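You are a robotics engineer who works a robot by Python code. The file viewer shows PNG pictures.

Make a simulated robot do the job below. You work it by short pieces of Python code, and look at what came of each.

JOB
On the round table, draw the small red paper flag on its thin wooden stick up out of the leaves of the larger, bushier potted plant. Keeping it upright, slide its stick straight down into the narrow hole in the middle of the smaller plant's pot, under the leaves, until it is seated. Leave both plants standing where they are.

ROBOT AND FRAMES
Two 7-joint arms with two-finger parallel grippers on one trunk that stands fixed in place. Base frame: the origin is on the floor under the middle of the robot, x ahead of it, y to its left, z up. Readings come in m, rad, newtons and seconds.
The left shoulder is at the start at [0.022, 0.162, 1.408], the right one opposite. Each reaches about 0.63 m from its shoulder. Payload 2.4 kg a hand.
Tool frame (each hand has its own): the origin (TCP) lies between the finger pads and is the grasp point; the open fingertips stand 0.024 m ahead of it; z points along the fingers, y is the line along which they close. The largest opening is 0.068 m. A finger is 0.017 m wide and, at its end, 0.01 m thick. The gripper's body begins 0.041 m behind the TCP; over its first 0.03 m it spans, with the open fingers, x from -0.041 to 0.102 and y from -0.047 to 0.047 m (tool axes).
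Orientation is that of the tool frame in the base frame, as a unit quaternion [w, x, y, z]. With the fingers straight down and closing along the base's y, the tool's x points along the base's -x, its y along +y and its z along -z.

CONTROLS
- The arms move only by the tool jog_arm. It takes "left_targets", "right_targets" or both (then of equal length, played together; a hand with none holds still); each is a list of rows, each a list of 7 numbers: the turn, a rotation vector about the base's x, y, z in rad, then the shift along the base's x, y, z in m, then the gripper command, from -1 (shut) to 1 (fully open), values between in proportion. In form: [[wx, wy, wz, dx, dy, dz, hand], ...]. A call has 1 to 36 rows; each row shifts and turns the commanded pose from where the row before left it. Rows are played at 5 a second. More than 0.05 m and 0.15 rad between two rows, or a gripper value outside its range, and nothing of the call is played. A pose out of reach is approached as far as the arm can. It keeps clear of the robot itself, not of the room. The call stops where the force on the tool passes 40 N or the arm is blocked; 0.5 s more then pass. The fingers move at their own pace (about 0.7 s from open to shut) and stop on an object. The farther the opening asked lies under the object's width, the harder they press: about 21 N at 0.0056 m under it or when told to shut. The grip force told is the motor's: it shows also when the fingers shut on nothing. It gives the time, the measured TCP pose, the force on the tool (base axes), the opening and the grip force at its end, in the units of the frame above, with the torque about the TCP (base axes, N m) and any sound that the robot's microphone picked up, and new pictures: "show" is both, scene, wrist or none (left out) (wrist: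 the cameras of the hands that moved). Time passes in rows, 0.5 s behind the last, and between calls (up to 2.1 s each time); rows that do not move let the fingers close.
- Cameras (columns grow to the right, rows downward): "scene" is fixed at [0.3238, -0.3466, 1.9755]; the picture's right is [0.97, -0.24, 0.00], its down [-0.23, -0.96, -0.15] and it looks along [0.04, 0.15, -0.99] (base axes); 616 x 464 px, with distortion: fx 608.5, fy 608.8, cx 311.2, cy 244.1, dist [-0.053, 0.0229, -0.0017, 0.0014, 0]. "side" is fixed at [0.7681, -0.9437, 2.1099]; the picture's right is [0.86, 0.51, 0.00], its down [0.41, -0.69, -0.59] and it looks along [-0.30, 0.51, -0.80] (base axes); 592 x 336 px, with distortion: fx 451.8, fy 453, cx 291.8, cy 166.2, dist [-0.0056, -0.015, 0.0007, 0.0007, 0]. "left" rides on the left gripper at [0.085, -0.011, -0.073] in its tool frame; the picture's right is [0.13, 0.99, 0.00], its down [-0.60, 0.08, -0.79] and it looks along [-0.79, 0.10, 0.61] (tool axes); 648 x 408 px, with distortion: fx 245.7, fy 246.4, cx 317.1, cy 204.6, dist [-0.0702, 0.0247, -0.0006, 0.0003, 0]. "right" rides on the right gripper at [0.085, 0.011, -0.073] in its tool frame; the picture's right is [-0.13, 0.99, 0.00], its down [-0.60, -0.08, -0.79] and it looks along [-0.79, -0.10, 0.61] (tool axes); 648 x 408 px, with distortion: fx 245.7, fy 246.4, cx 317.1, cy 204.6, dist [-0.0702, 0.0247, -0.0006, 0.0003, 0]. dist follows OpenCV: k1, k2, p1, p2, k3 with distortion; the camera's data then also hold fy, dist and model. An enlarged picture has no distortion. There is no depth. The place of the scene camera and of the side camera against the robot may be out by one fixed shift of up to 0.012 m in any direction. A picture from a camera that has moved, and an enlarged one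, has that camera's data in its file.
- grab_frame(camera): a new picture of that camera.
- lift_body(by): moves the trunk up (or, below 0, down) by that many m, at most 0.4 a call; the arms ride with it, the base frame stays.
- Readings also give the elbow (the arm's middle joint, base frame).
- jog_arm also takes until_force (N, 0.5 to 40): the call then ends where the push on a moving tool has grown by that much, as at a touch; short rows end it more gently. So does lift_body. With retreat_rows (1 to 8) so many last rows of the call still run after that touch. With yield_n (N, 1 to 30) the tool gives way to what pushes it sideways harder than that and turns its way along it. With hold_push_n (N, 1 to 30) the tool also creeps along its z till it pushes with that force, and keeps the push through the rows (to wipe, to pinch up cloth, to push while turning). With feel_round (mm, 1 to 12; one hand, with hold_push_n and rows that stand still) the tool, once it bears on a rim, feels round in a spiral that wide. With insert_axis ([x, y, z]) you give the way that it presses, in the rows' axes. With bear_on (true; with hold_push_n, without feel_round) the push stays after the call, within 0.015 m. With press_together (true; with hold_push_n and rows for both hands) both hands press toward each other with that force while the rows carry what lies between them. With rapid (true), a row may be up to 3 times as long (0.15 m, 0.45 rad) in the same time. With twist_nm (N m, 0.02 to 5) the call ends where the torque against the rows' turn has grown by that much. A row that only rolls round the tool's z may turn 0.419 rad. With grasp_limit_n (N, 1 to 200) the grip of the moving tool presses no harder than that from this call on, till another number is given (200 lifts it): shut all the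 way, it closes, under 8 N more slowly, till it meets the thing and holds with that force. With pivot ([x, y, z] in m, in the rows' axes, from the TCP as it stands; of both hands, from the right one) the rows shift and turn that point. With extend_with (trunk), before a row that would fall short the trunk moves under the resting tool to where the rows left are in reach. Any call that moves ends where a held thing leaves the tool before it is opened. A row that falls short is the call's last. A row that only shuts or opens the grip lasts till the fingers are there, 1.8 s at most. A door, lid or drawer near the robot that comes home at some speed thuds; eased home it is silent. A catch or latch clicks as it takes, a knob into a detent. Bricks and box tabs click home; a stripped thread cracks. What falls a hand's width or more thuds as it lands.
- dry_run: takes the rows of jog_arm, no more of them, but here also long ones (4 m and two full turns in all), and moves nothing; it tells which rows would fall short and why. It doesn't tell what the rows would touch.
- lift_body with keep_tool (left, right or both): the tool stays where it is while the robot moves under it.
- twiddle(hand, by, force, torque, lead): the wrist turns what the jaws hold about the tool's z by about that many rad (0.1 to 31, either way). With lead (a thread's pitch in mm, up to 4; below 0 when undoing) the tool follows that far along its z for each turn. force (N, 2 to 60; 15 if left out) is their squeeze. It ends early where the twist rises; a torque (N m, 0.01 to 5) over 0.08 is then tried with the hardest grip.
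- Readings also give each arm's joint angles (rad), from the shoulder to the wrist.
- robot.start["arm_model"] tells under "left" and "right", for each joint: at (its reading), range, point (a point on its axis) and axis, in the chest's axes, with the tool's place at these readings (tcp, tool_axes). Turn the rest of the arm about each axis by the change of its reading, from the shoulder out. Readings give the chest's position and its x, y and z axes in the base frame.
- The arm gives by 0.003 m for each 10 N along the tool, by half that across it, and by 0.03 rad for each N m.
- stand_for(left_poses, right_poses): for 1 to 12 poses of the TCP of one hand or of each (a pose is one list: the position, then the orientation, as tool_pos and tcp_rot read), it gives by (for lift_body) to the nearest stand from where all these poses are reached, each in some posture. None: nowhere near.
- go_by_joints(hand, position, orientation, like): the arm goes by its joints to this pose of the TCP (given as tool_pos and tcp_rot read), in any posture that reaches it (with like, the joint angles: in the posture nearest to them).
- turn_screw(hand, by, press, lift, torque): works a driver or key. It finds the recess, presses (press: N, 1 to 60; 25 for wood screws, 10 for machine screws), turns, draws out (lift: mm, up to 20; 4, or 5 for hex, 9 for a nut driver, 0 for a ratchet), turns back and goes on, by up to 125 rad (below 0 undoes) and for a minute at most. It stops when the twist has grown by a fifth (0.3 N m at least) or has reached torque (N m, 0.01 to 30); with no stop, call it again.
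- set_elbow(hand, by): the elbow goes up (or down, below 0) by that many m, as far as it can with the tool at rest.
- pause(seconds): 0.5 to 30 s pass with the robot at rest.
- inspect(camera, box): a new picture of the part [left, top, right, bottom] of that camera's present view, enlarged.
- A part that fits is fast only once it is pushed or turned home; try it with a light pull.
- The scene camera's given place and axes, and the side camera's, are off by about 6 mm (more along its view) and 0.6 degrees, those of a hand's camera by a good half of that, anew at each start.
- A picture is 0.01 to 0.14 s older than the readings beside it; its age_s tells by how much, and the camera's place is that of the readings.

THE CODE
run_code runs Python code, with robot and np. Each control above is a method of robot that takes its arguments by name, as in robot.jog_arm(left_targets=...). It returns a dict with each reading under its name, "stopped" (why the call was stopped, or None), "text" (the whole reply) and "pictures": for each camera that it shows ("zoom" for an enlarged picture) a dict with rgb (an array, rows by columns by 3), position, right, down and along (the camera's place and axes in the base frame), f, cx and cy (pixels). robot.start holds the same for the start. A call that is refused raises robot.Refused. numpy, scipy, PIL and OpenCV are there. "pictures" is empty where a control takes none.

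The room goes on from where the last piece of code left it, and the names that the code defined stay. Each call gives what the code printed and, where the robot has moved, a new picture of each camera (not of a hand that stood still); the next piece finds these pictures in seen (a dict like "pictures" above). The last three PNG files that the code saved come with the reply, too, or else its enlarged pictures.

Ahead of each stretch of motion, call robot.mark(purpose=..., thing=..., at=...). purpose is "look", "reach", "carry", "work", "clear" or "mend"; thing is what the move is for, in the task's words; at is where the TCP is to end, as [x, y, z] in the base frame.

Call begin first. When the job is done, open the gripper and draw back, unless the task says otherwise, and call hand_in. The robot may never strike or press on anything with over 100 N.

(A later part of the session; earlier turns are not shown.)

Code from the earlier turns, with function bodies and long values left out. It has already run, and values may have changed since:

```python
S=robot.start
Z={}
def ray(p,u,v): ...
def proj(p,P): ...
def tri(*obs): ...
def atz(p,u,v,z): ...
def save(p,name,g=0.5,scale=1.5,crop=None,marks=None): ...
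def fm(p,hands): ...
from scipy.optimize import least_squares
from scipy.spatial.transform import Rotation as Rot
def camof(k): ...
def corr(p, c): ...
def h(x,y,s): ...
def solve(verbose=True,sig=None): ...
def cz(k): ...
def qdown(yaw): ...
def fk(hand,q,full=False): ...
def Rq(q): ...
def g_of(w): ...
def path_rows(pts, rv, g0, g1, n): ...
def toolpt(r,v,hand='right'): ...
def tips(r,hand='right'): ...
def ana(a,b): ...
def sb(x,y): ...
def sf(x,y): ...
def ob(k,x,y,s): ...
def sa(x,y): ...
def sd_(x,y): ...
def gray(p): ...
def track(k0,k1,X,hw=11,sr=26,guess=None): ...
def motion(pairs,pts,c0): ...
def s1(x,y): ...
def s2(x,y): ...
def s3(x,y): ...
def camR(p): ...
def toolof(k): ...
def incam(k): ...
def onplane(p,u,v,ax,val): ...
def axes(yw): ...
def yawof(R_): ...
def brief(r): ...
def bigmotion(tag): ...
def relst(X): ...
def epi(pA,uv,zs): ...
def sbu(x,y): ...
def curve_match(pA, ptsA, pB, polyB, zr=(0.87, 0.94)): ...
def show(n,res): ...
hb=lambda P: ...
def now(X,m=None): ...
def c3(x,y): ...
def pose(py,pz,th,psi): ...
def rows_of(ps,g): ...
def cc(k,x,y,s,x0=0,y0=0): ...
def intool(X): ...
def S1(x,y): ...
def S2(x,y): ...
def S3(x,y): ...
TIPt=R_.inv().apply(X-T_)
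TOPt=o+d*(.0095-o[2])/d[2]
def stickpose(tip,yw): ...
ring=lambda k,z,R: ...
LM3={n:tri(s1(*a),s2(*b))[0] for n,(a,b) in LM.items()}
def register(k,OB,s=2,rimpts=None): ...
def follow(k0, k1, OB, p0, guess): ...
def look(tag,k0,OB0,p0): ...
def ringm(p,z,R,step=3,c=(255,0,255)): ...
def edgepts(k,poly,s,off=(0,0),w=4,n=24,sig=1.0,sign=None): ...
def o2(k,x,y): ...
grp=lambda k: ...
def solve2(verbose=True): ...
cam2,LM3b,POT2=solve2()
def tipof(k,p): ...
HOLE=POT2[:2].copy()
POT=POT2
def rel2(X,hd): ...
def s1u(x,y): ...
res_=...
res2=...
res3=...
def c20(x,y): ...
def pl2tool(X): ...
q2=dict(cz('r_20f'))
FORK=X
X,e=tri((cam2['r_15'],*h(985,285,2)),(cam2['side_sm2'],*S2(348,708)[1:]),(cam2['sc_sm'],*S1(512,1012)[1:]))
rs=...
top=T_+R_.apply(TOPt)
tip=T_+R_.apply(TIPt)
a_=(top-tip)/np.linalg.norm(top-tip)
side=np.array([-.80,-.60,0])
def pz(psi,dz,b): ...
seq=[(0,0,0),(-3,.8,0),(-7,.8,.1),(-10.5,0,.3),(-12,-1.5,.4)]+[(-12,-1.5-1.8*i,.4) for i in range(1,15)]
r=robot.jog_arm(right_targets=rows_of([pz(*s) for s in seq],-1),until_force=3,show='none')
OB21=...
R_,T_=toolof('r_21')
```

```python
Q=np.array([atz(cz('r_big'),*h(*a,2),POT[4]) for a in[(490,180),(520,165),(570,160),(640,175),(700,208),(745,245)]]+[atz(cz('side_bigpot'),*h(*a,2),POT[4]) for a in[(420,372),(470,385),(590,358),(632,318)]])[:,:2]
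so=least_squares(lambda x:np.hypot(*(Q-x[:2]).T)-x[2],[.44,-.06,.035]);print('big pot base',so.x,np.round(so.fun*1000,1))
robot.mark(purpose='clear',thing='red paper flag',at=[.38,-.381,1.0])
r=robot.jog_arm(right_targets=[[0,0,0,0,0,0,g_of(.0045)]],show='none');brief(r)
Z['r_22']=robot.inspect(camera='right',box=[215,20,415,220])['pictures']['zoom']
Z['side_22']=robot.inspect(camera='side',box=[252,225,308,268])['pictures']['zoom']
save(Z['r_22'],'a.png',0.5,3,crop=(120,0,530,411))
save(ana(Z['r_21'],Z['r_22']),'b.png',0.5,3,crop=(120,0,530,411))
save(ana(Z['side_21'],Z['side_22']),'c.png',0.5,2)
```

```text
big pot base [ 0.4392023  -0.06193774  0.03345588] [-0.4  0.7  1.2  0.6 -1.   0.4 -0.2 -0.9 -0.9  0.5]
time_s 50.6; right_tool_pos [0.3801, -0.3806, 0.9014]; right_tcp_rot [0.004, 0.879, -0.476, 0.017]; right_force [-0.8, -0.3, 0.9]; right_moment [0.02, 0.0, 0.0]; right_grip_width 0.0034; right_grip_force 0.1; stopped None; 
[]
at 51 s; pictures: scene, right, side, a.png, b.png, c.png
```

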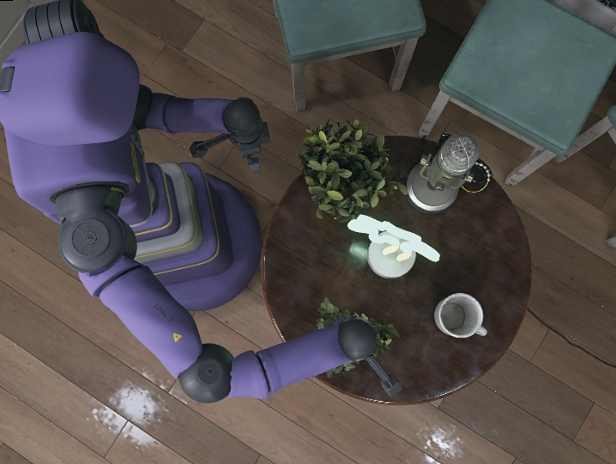

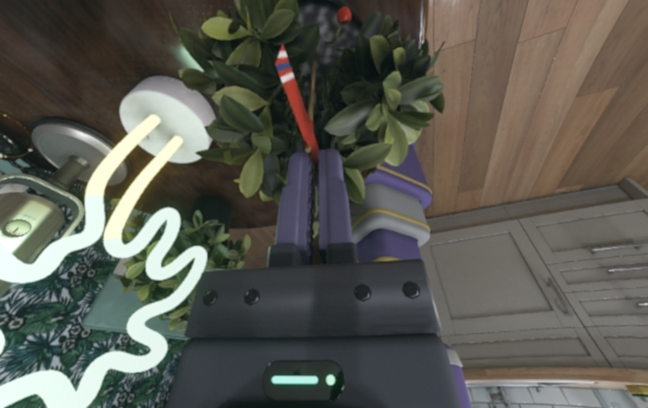

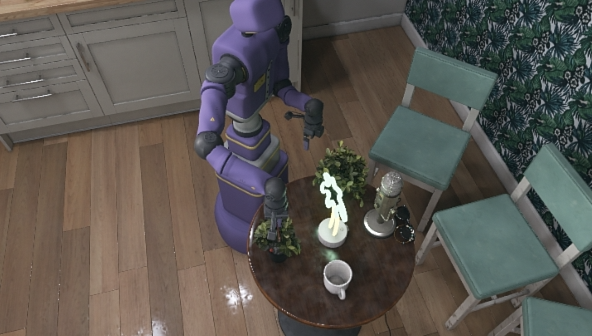

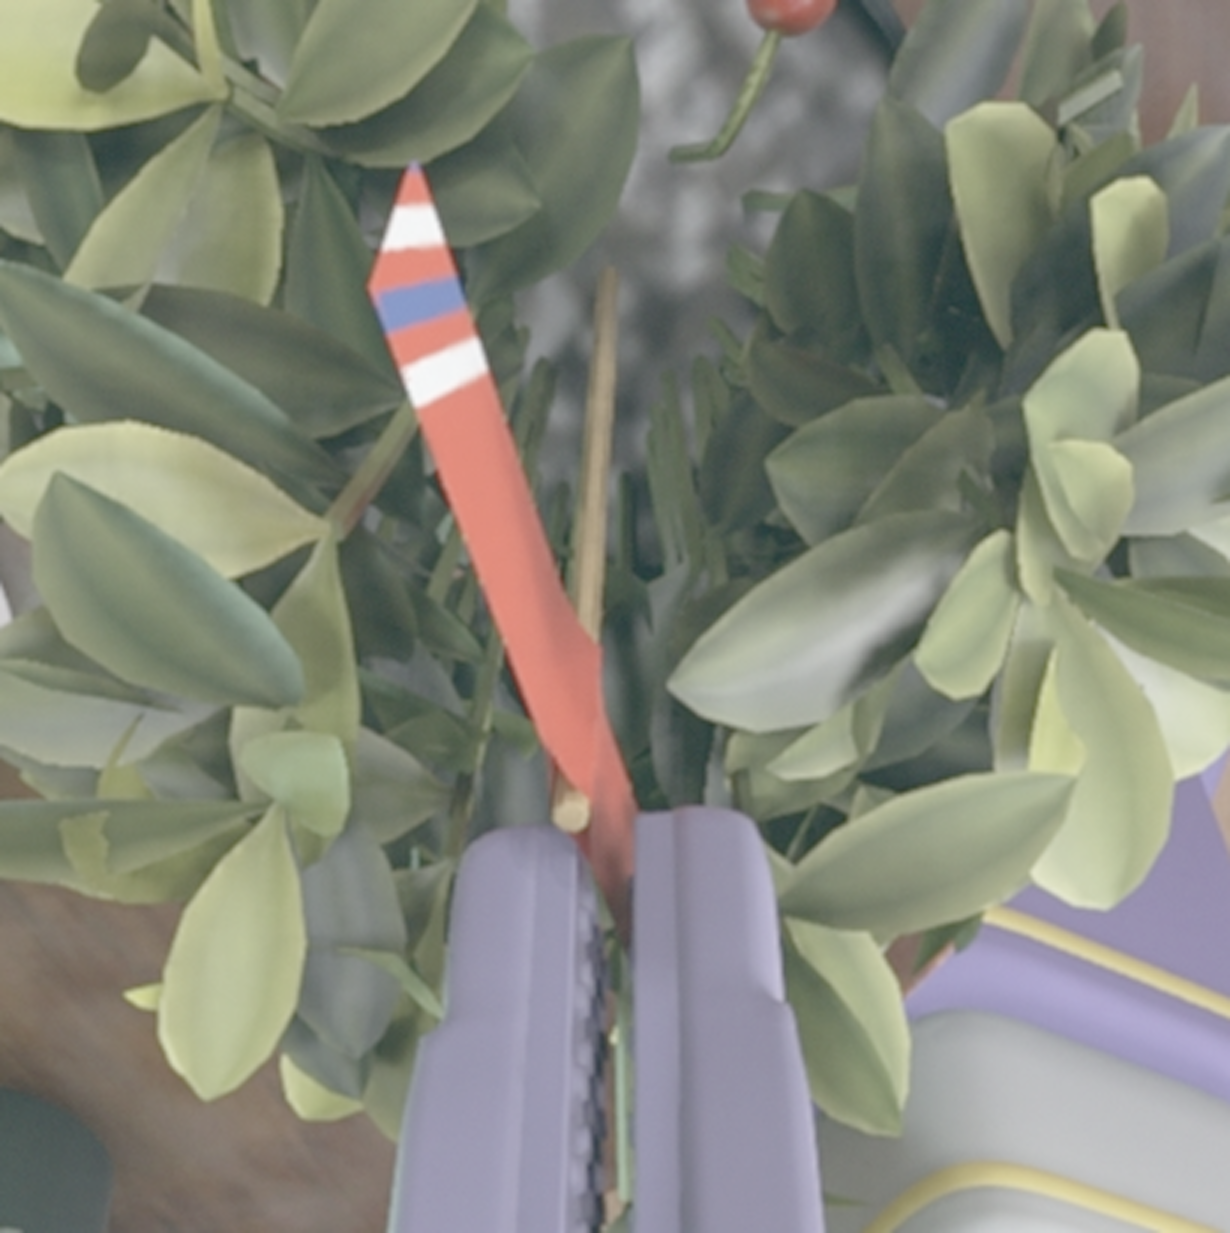

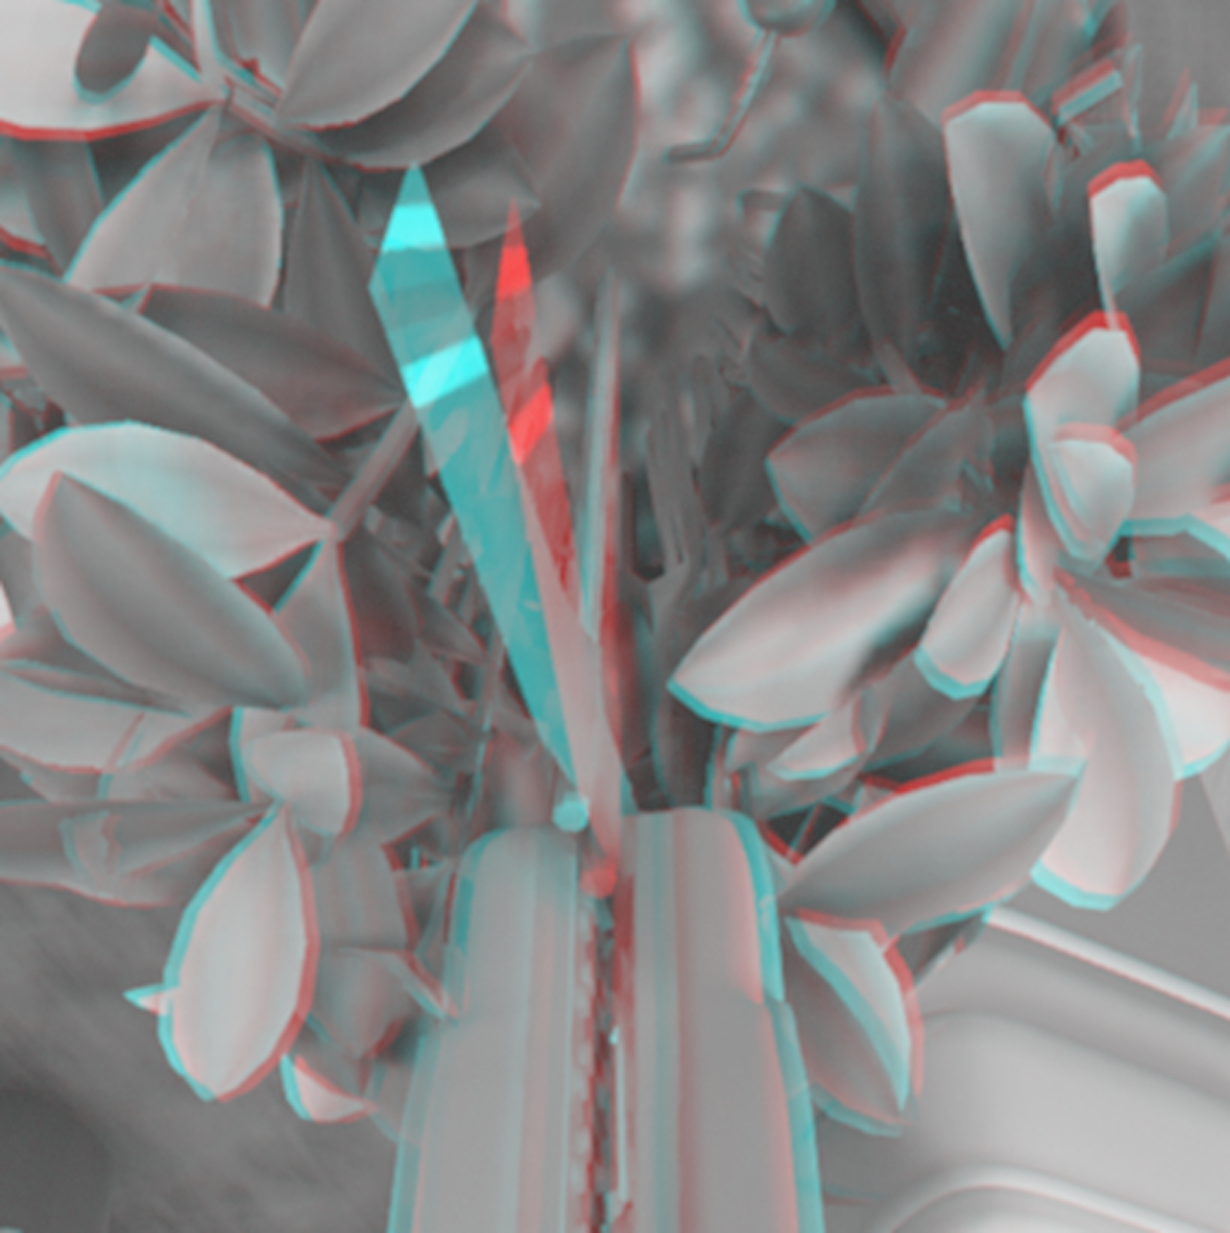

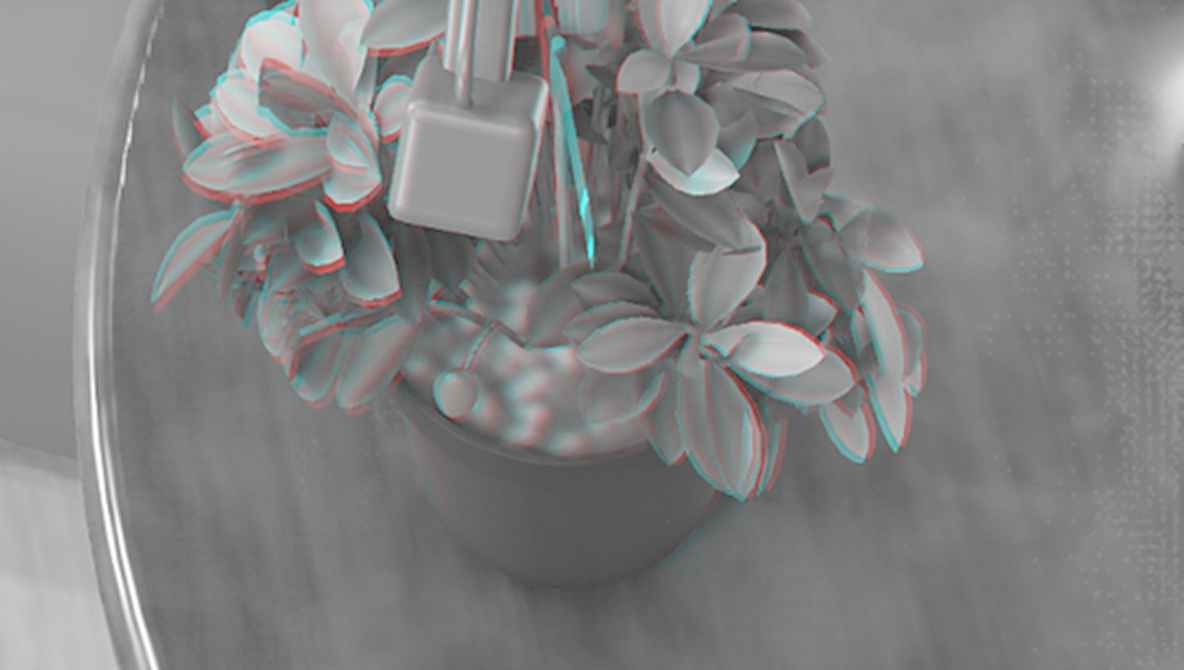

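```python
g=g_of(.0045)
rows=[[0,0,0,0,0,d,g] for d in(.003,.006,.009,.012,.015)]+[[0,0,0,-.006,.003,.017,g]]
rows+=[[0,0,0,dx,dy,dz,gg] for dx,dy,dz,gg in[(-.014,.008,.016,-.3),(-.02,.012,.013,.3),(-.022,.013,.009,.9),(-.02,.012,.005,1),(-.013,.008,.002,1),(-.005,.003,0,1)]]
d=robot.dry_run(right_targets=rows)['text'];print(d)
if 'every row' in d:
    robot.mark(purpose='clear',thing='red paper flag',at=[.28,-.322,1.008])
    r=robot.jog_arm(right_targets=rows,show='none');brief(r)
    Z['sc_end']=robot.inspect(camera='scene',box=[308,294,404,378])['pictures']['zoom']
    Z['side_end']=robot.inspect(camera='side',box=[245,205,310,268])['pictures']['zoom']
    Z['side_end2']=robot.inspect(camera='side',box=[255,215,305,253])['pictures']['zoom']
    save(Z['sc_end'],'a.png',0.6,3,crop=(70,20,540,450))
    save(Z['side_end'],'b.png',0.6,3,crop=(120,0,480,335))
    save(Z['side_end2'],'c.png',0.6,3,crop=(120,0,480,335))
```

```text
every row is in reach
time_s 53.4; right_tool_pos [0.2832, -0.3219, 1.0071]; right_tcp_rot [0.004, 0.879, -0.476, 0.017]; right_force [-0.2, -0.5, 0.7]; right_moment [0.0, 0.03, -0.01]; right_grip_width 0.0677; right_grip_force 0.0; stopped None; 
[]
at 53 s; pictures: scene, right, side, a.png, b.png, c.png
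```

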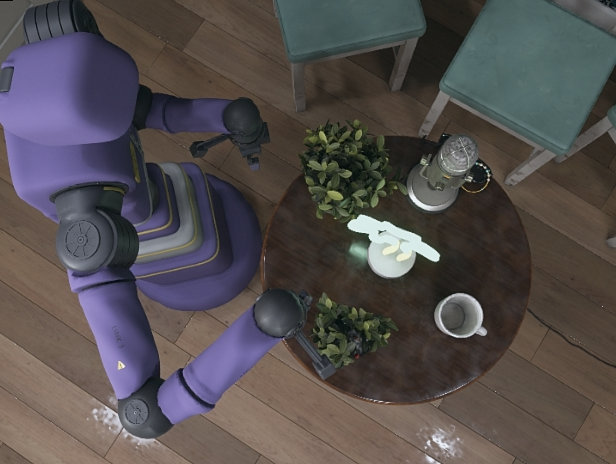

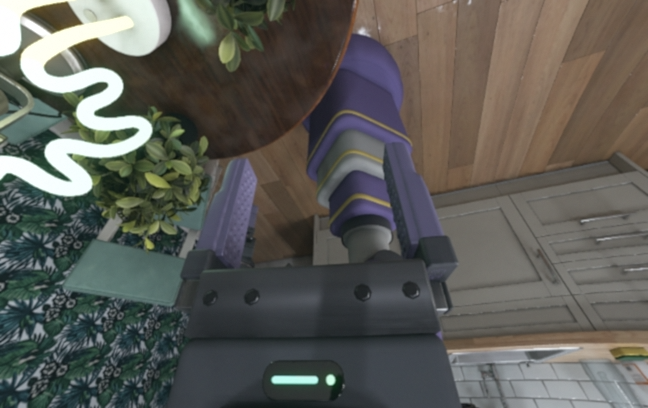

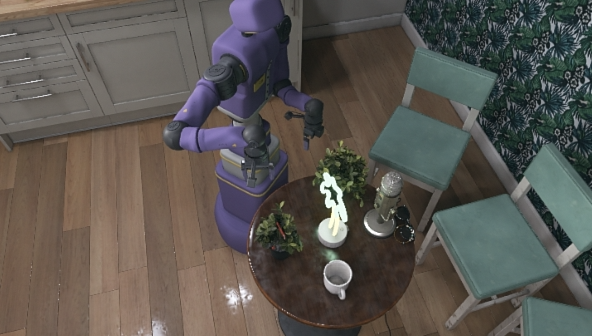

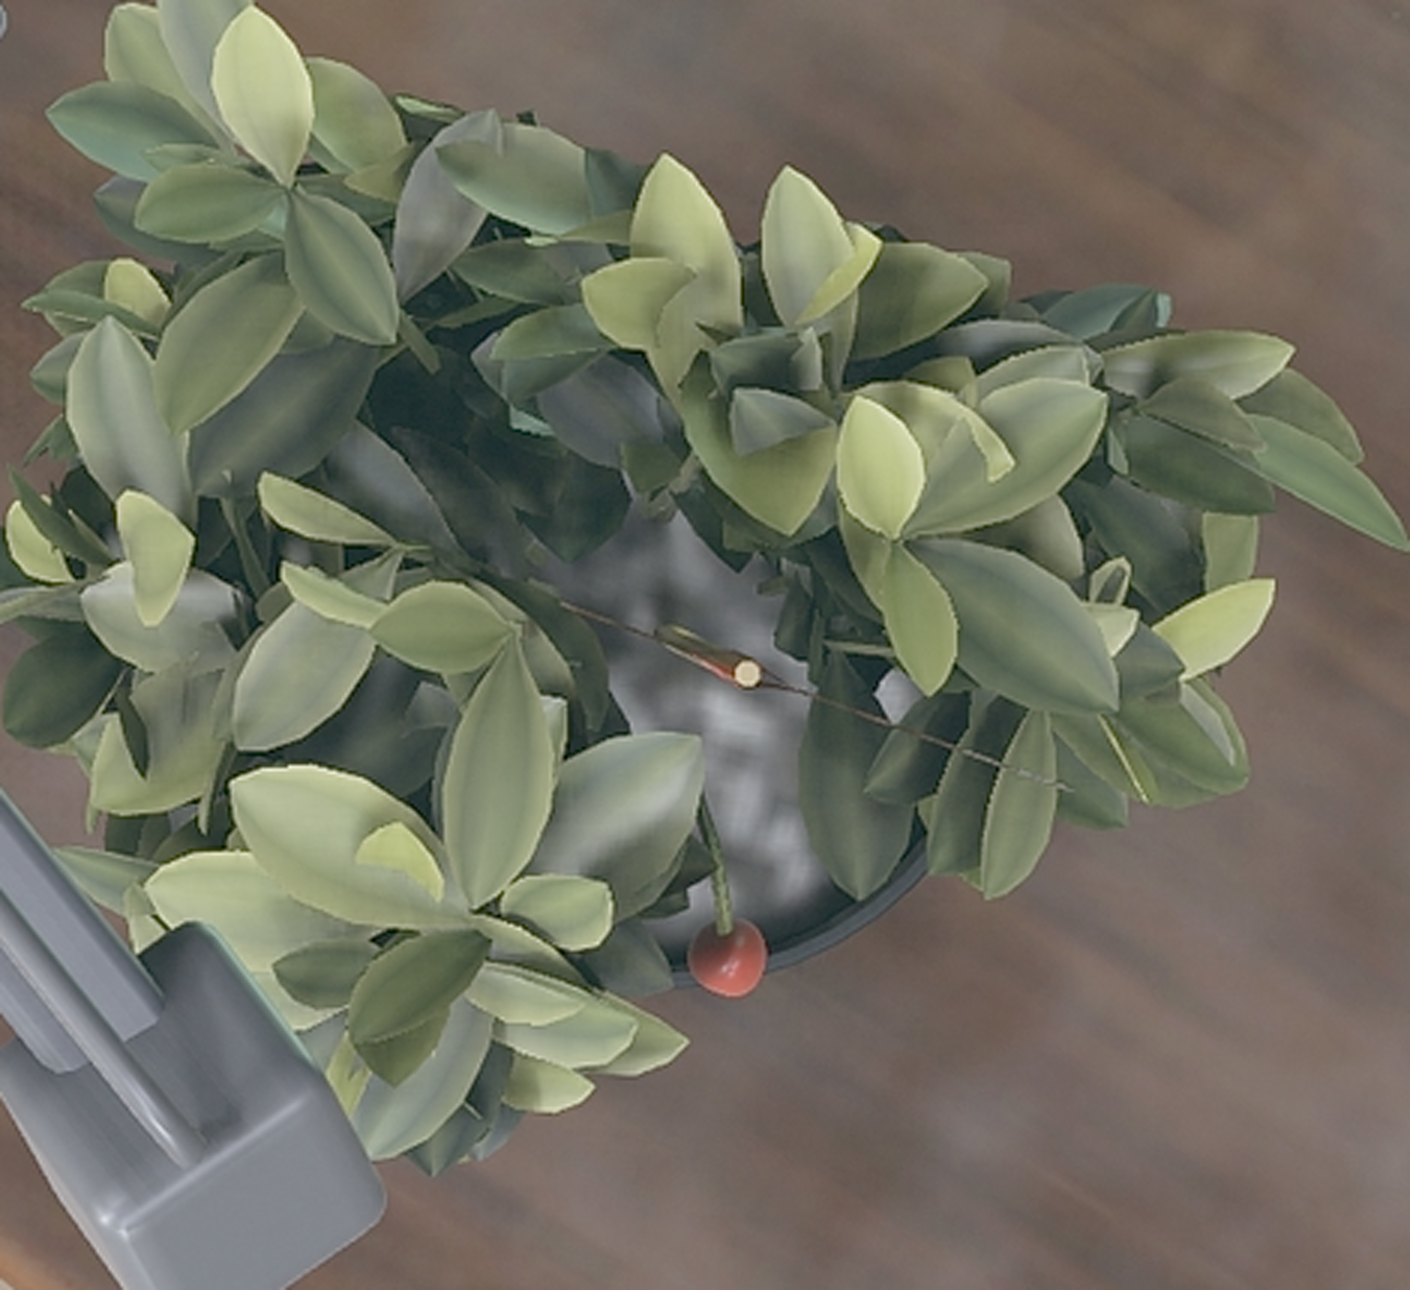

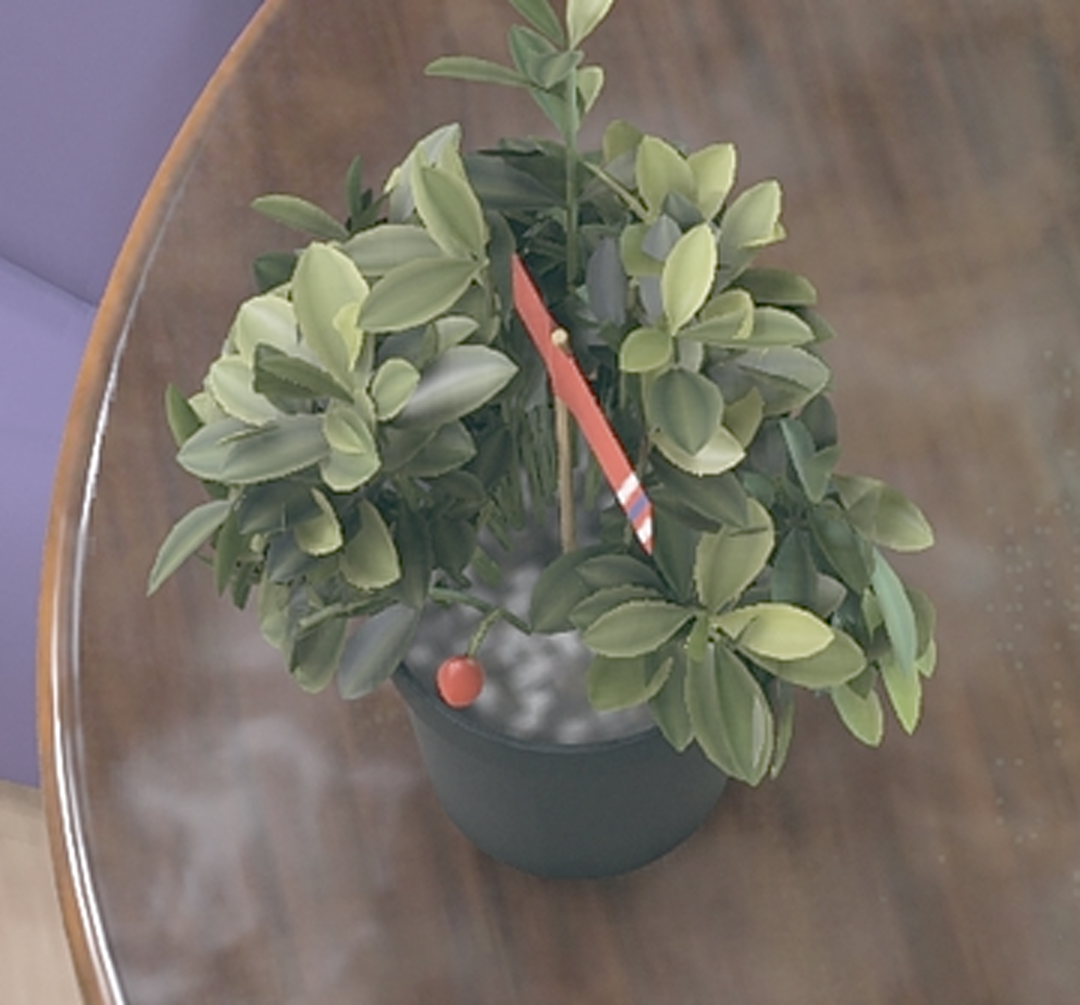

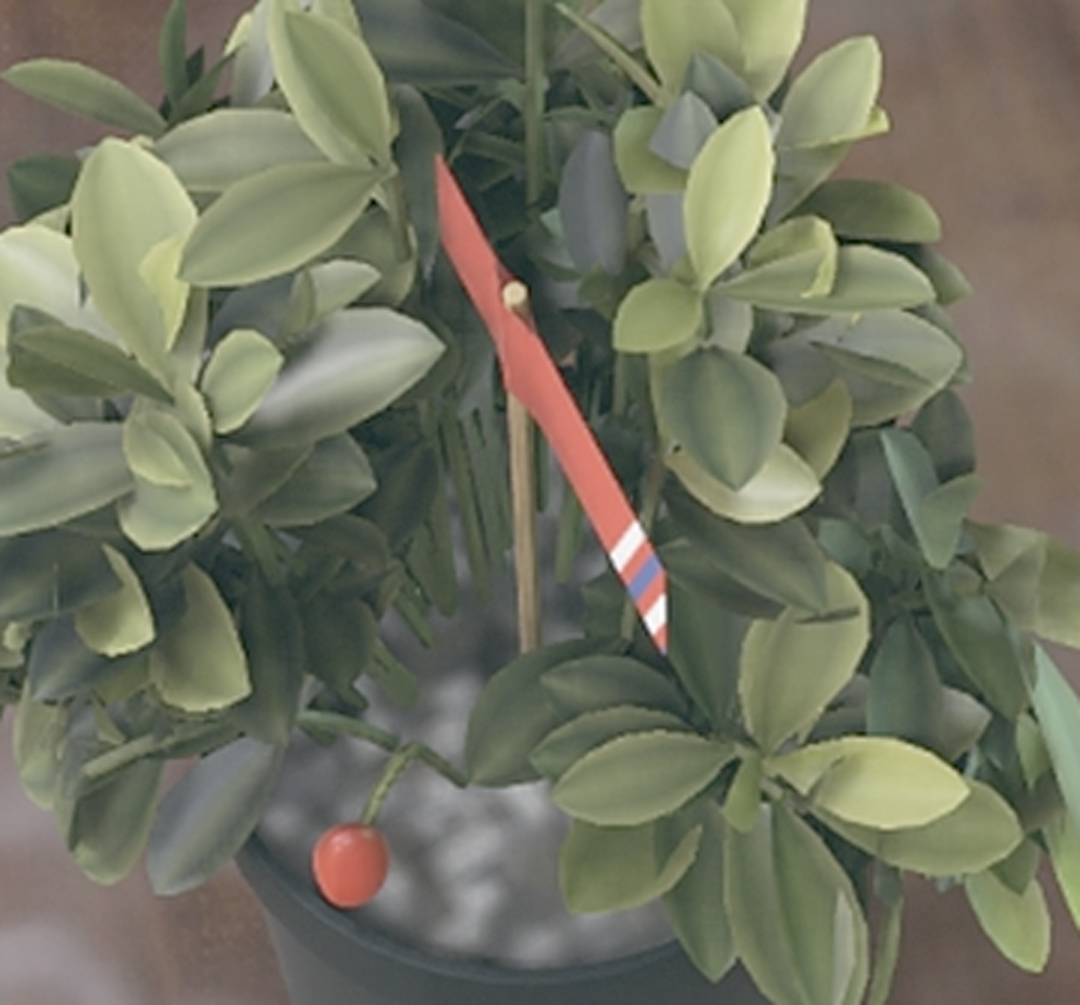

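```python
def same(kref,k):
    q=dict(cz(k))
    for a in('position','right','down','along'): q[a]=cam2[kref][a]
    return q
sc=same('sc_sm','sc_end');sd=same('side_sm2','side_end2')
def e1(x,y): u,v=h(x,y,3);return (sc,u+70,v+20)
def e2(x,y): u,v=h(x,y,3);return (sd,u+120,v)
TOP,e=tri(e1(747,673),e2(515,294));print('top',TOP,e,'tip z',TOP[2]-.155)
N={'Rbright':((861,397),(759,108)),'Rsmall':((929,695),(617,348)),'Rpale':((1104,392),(934,295)),'Fgray':((699,737),(444,346)),'Fbig':((233,777),(113,139)),'berry':((728,958),(350,865)),'dklow':((860,899),(471,784)),'Qpale':((787,167),(872,37))}
A=np.array([LM3b[n] for n in N]);B=np.array([tri(e1(*a),e2(*b))[0] for a,b in N.values()])
Rm,_=Rot.align_vectors(B-B.mean(0),A-A.mean(0));mv=lambda X:B.mean(0)+Rm.apply(np.array(X)-A.mean(0))
print('small plant turn',np.round(np.degrees(Rm.as_rotvec()),1),'shift mm',np.round((mv([*HOLE,.74])-[*HOLE,.74])*1000,1),'fit',np.round(np.linalg.norm(mv(A)-B,axis=1)*1000,1))
soil=atz(*e1(666,634),.773);print('stick at soil',soil,'hole',np.round(mv([*HOLE,.773]),4),'lean deg',np.degrees(np.arctan(np.hypot(*(TOP-soil)[:2])/(TOP[2]-.773))))
mE=bigmotion('end')
P1=robot.grab_frame(camera='scene')['pictures']['scene']
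save(ana(S['pictures']['scene'],P1),'a.png',0.7,3.2,crop=(240,90,560,420))
```

```text
top [ 0.3904 -0.3829  0.884 ] [0.0001, 0.0001] tip z 0.729
small plant turn [ 0.1 -0.2 -1.5] shift mm [-0.2 11.   0. ] fit [0.4 0.6 0.2 0.3 0.3 0.3 1.1 0.1]
stick at soil [ 0.3894 -0.3802  0.773 ] hole [ 0.3892 -0.3792  0.773 ] lean deg 1.4858656553839433
23 shift mm [-11.4  -6.5  -0.1] turn deg [ 0.33 -0.13  7.52] med 0.51
at 53 s; pictures: a.png
```

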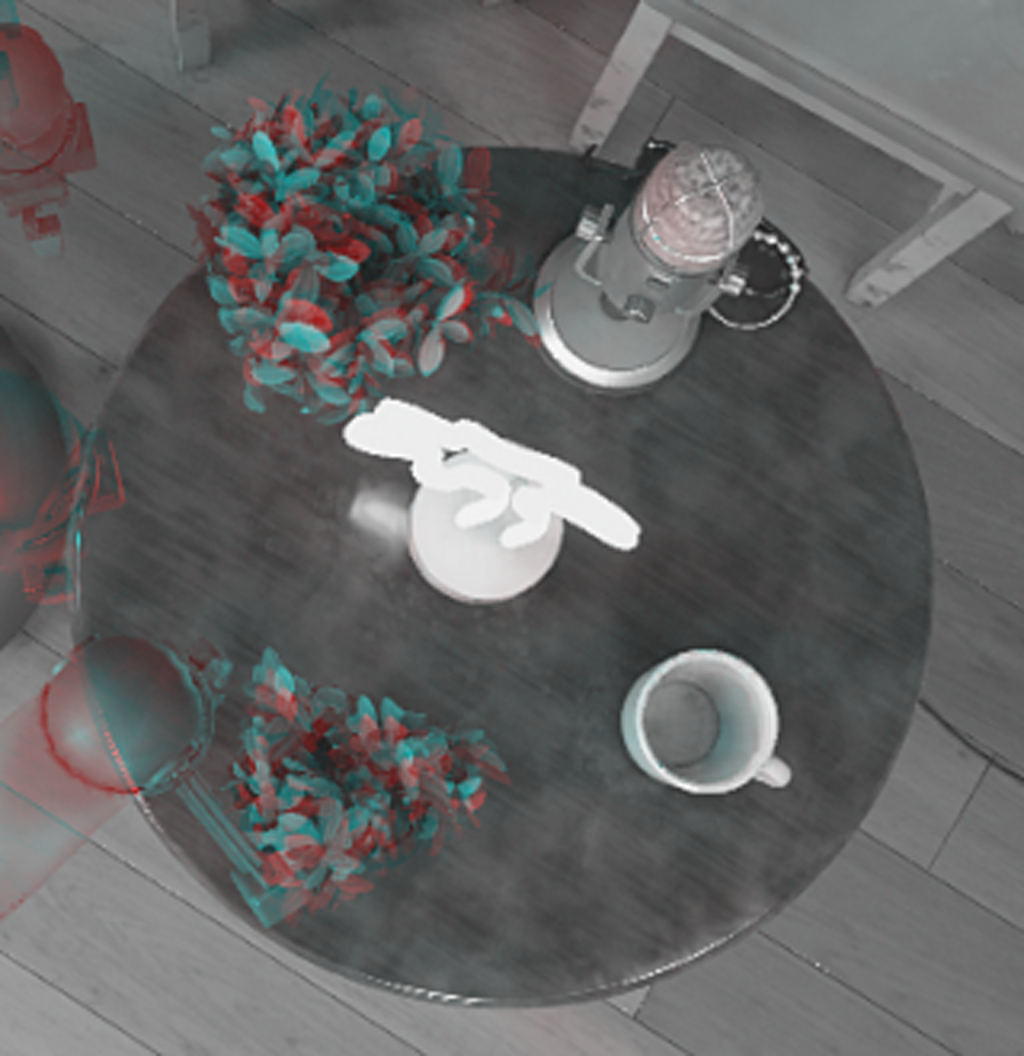

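Request:
hand_in()

```text
Handed in.
```

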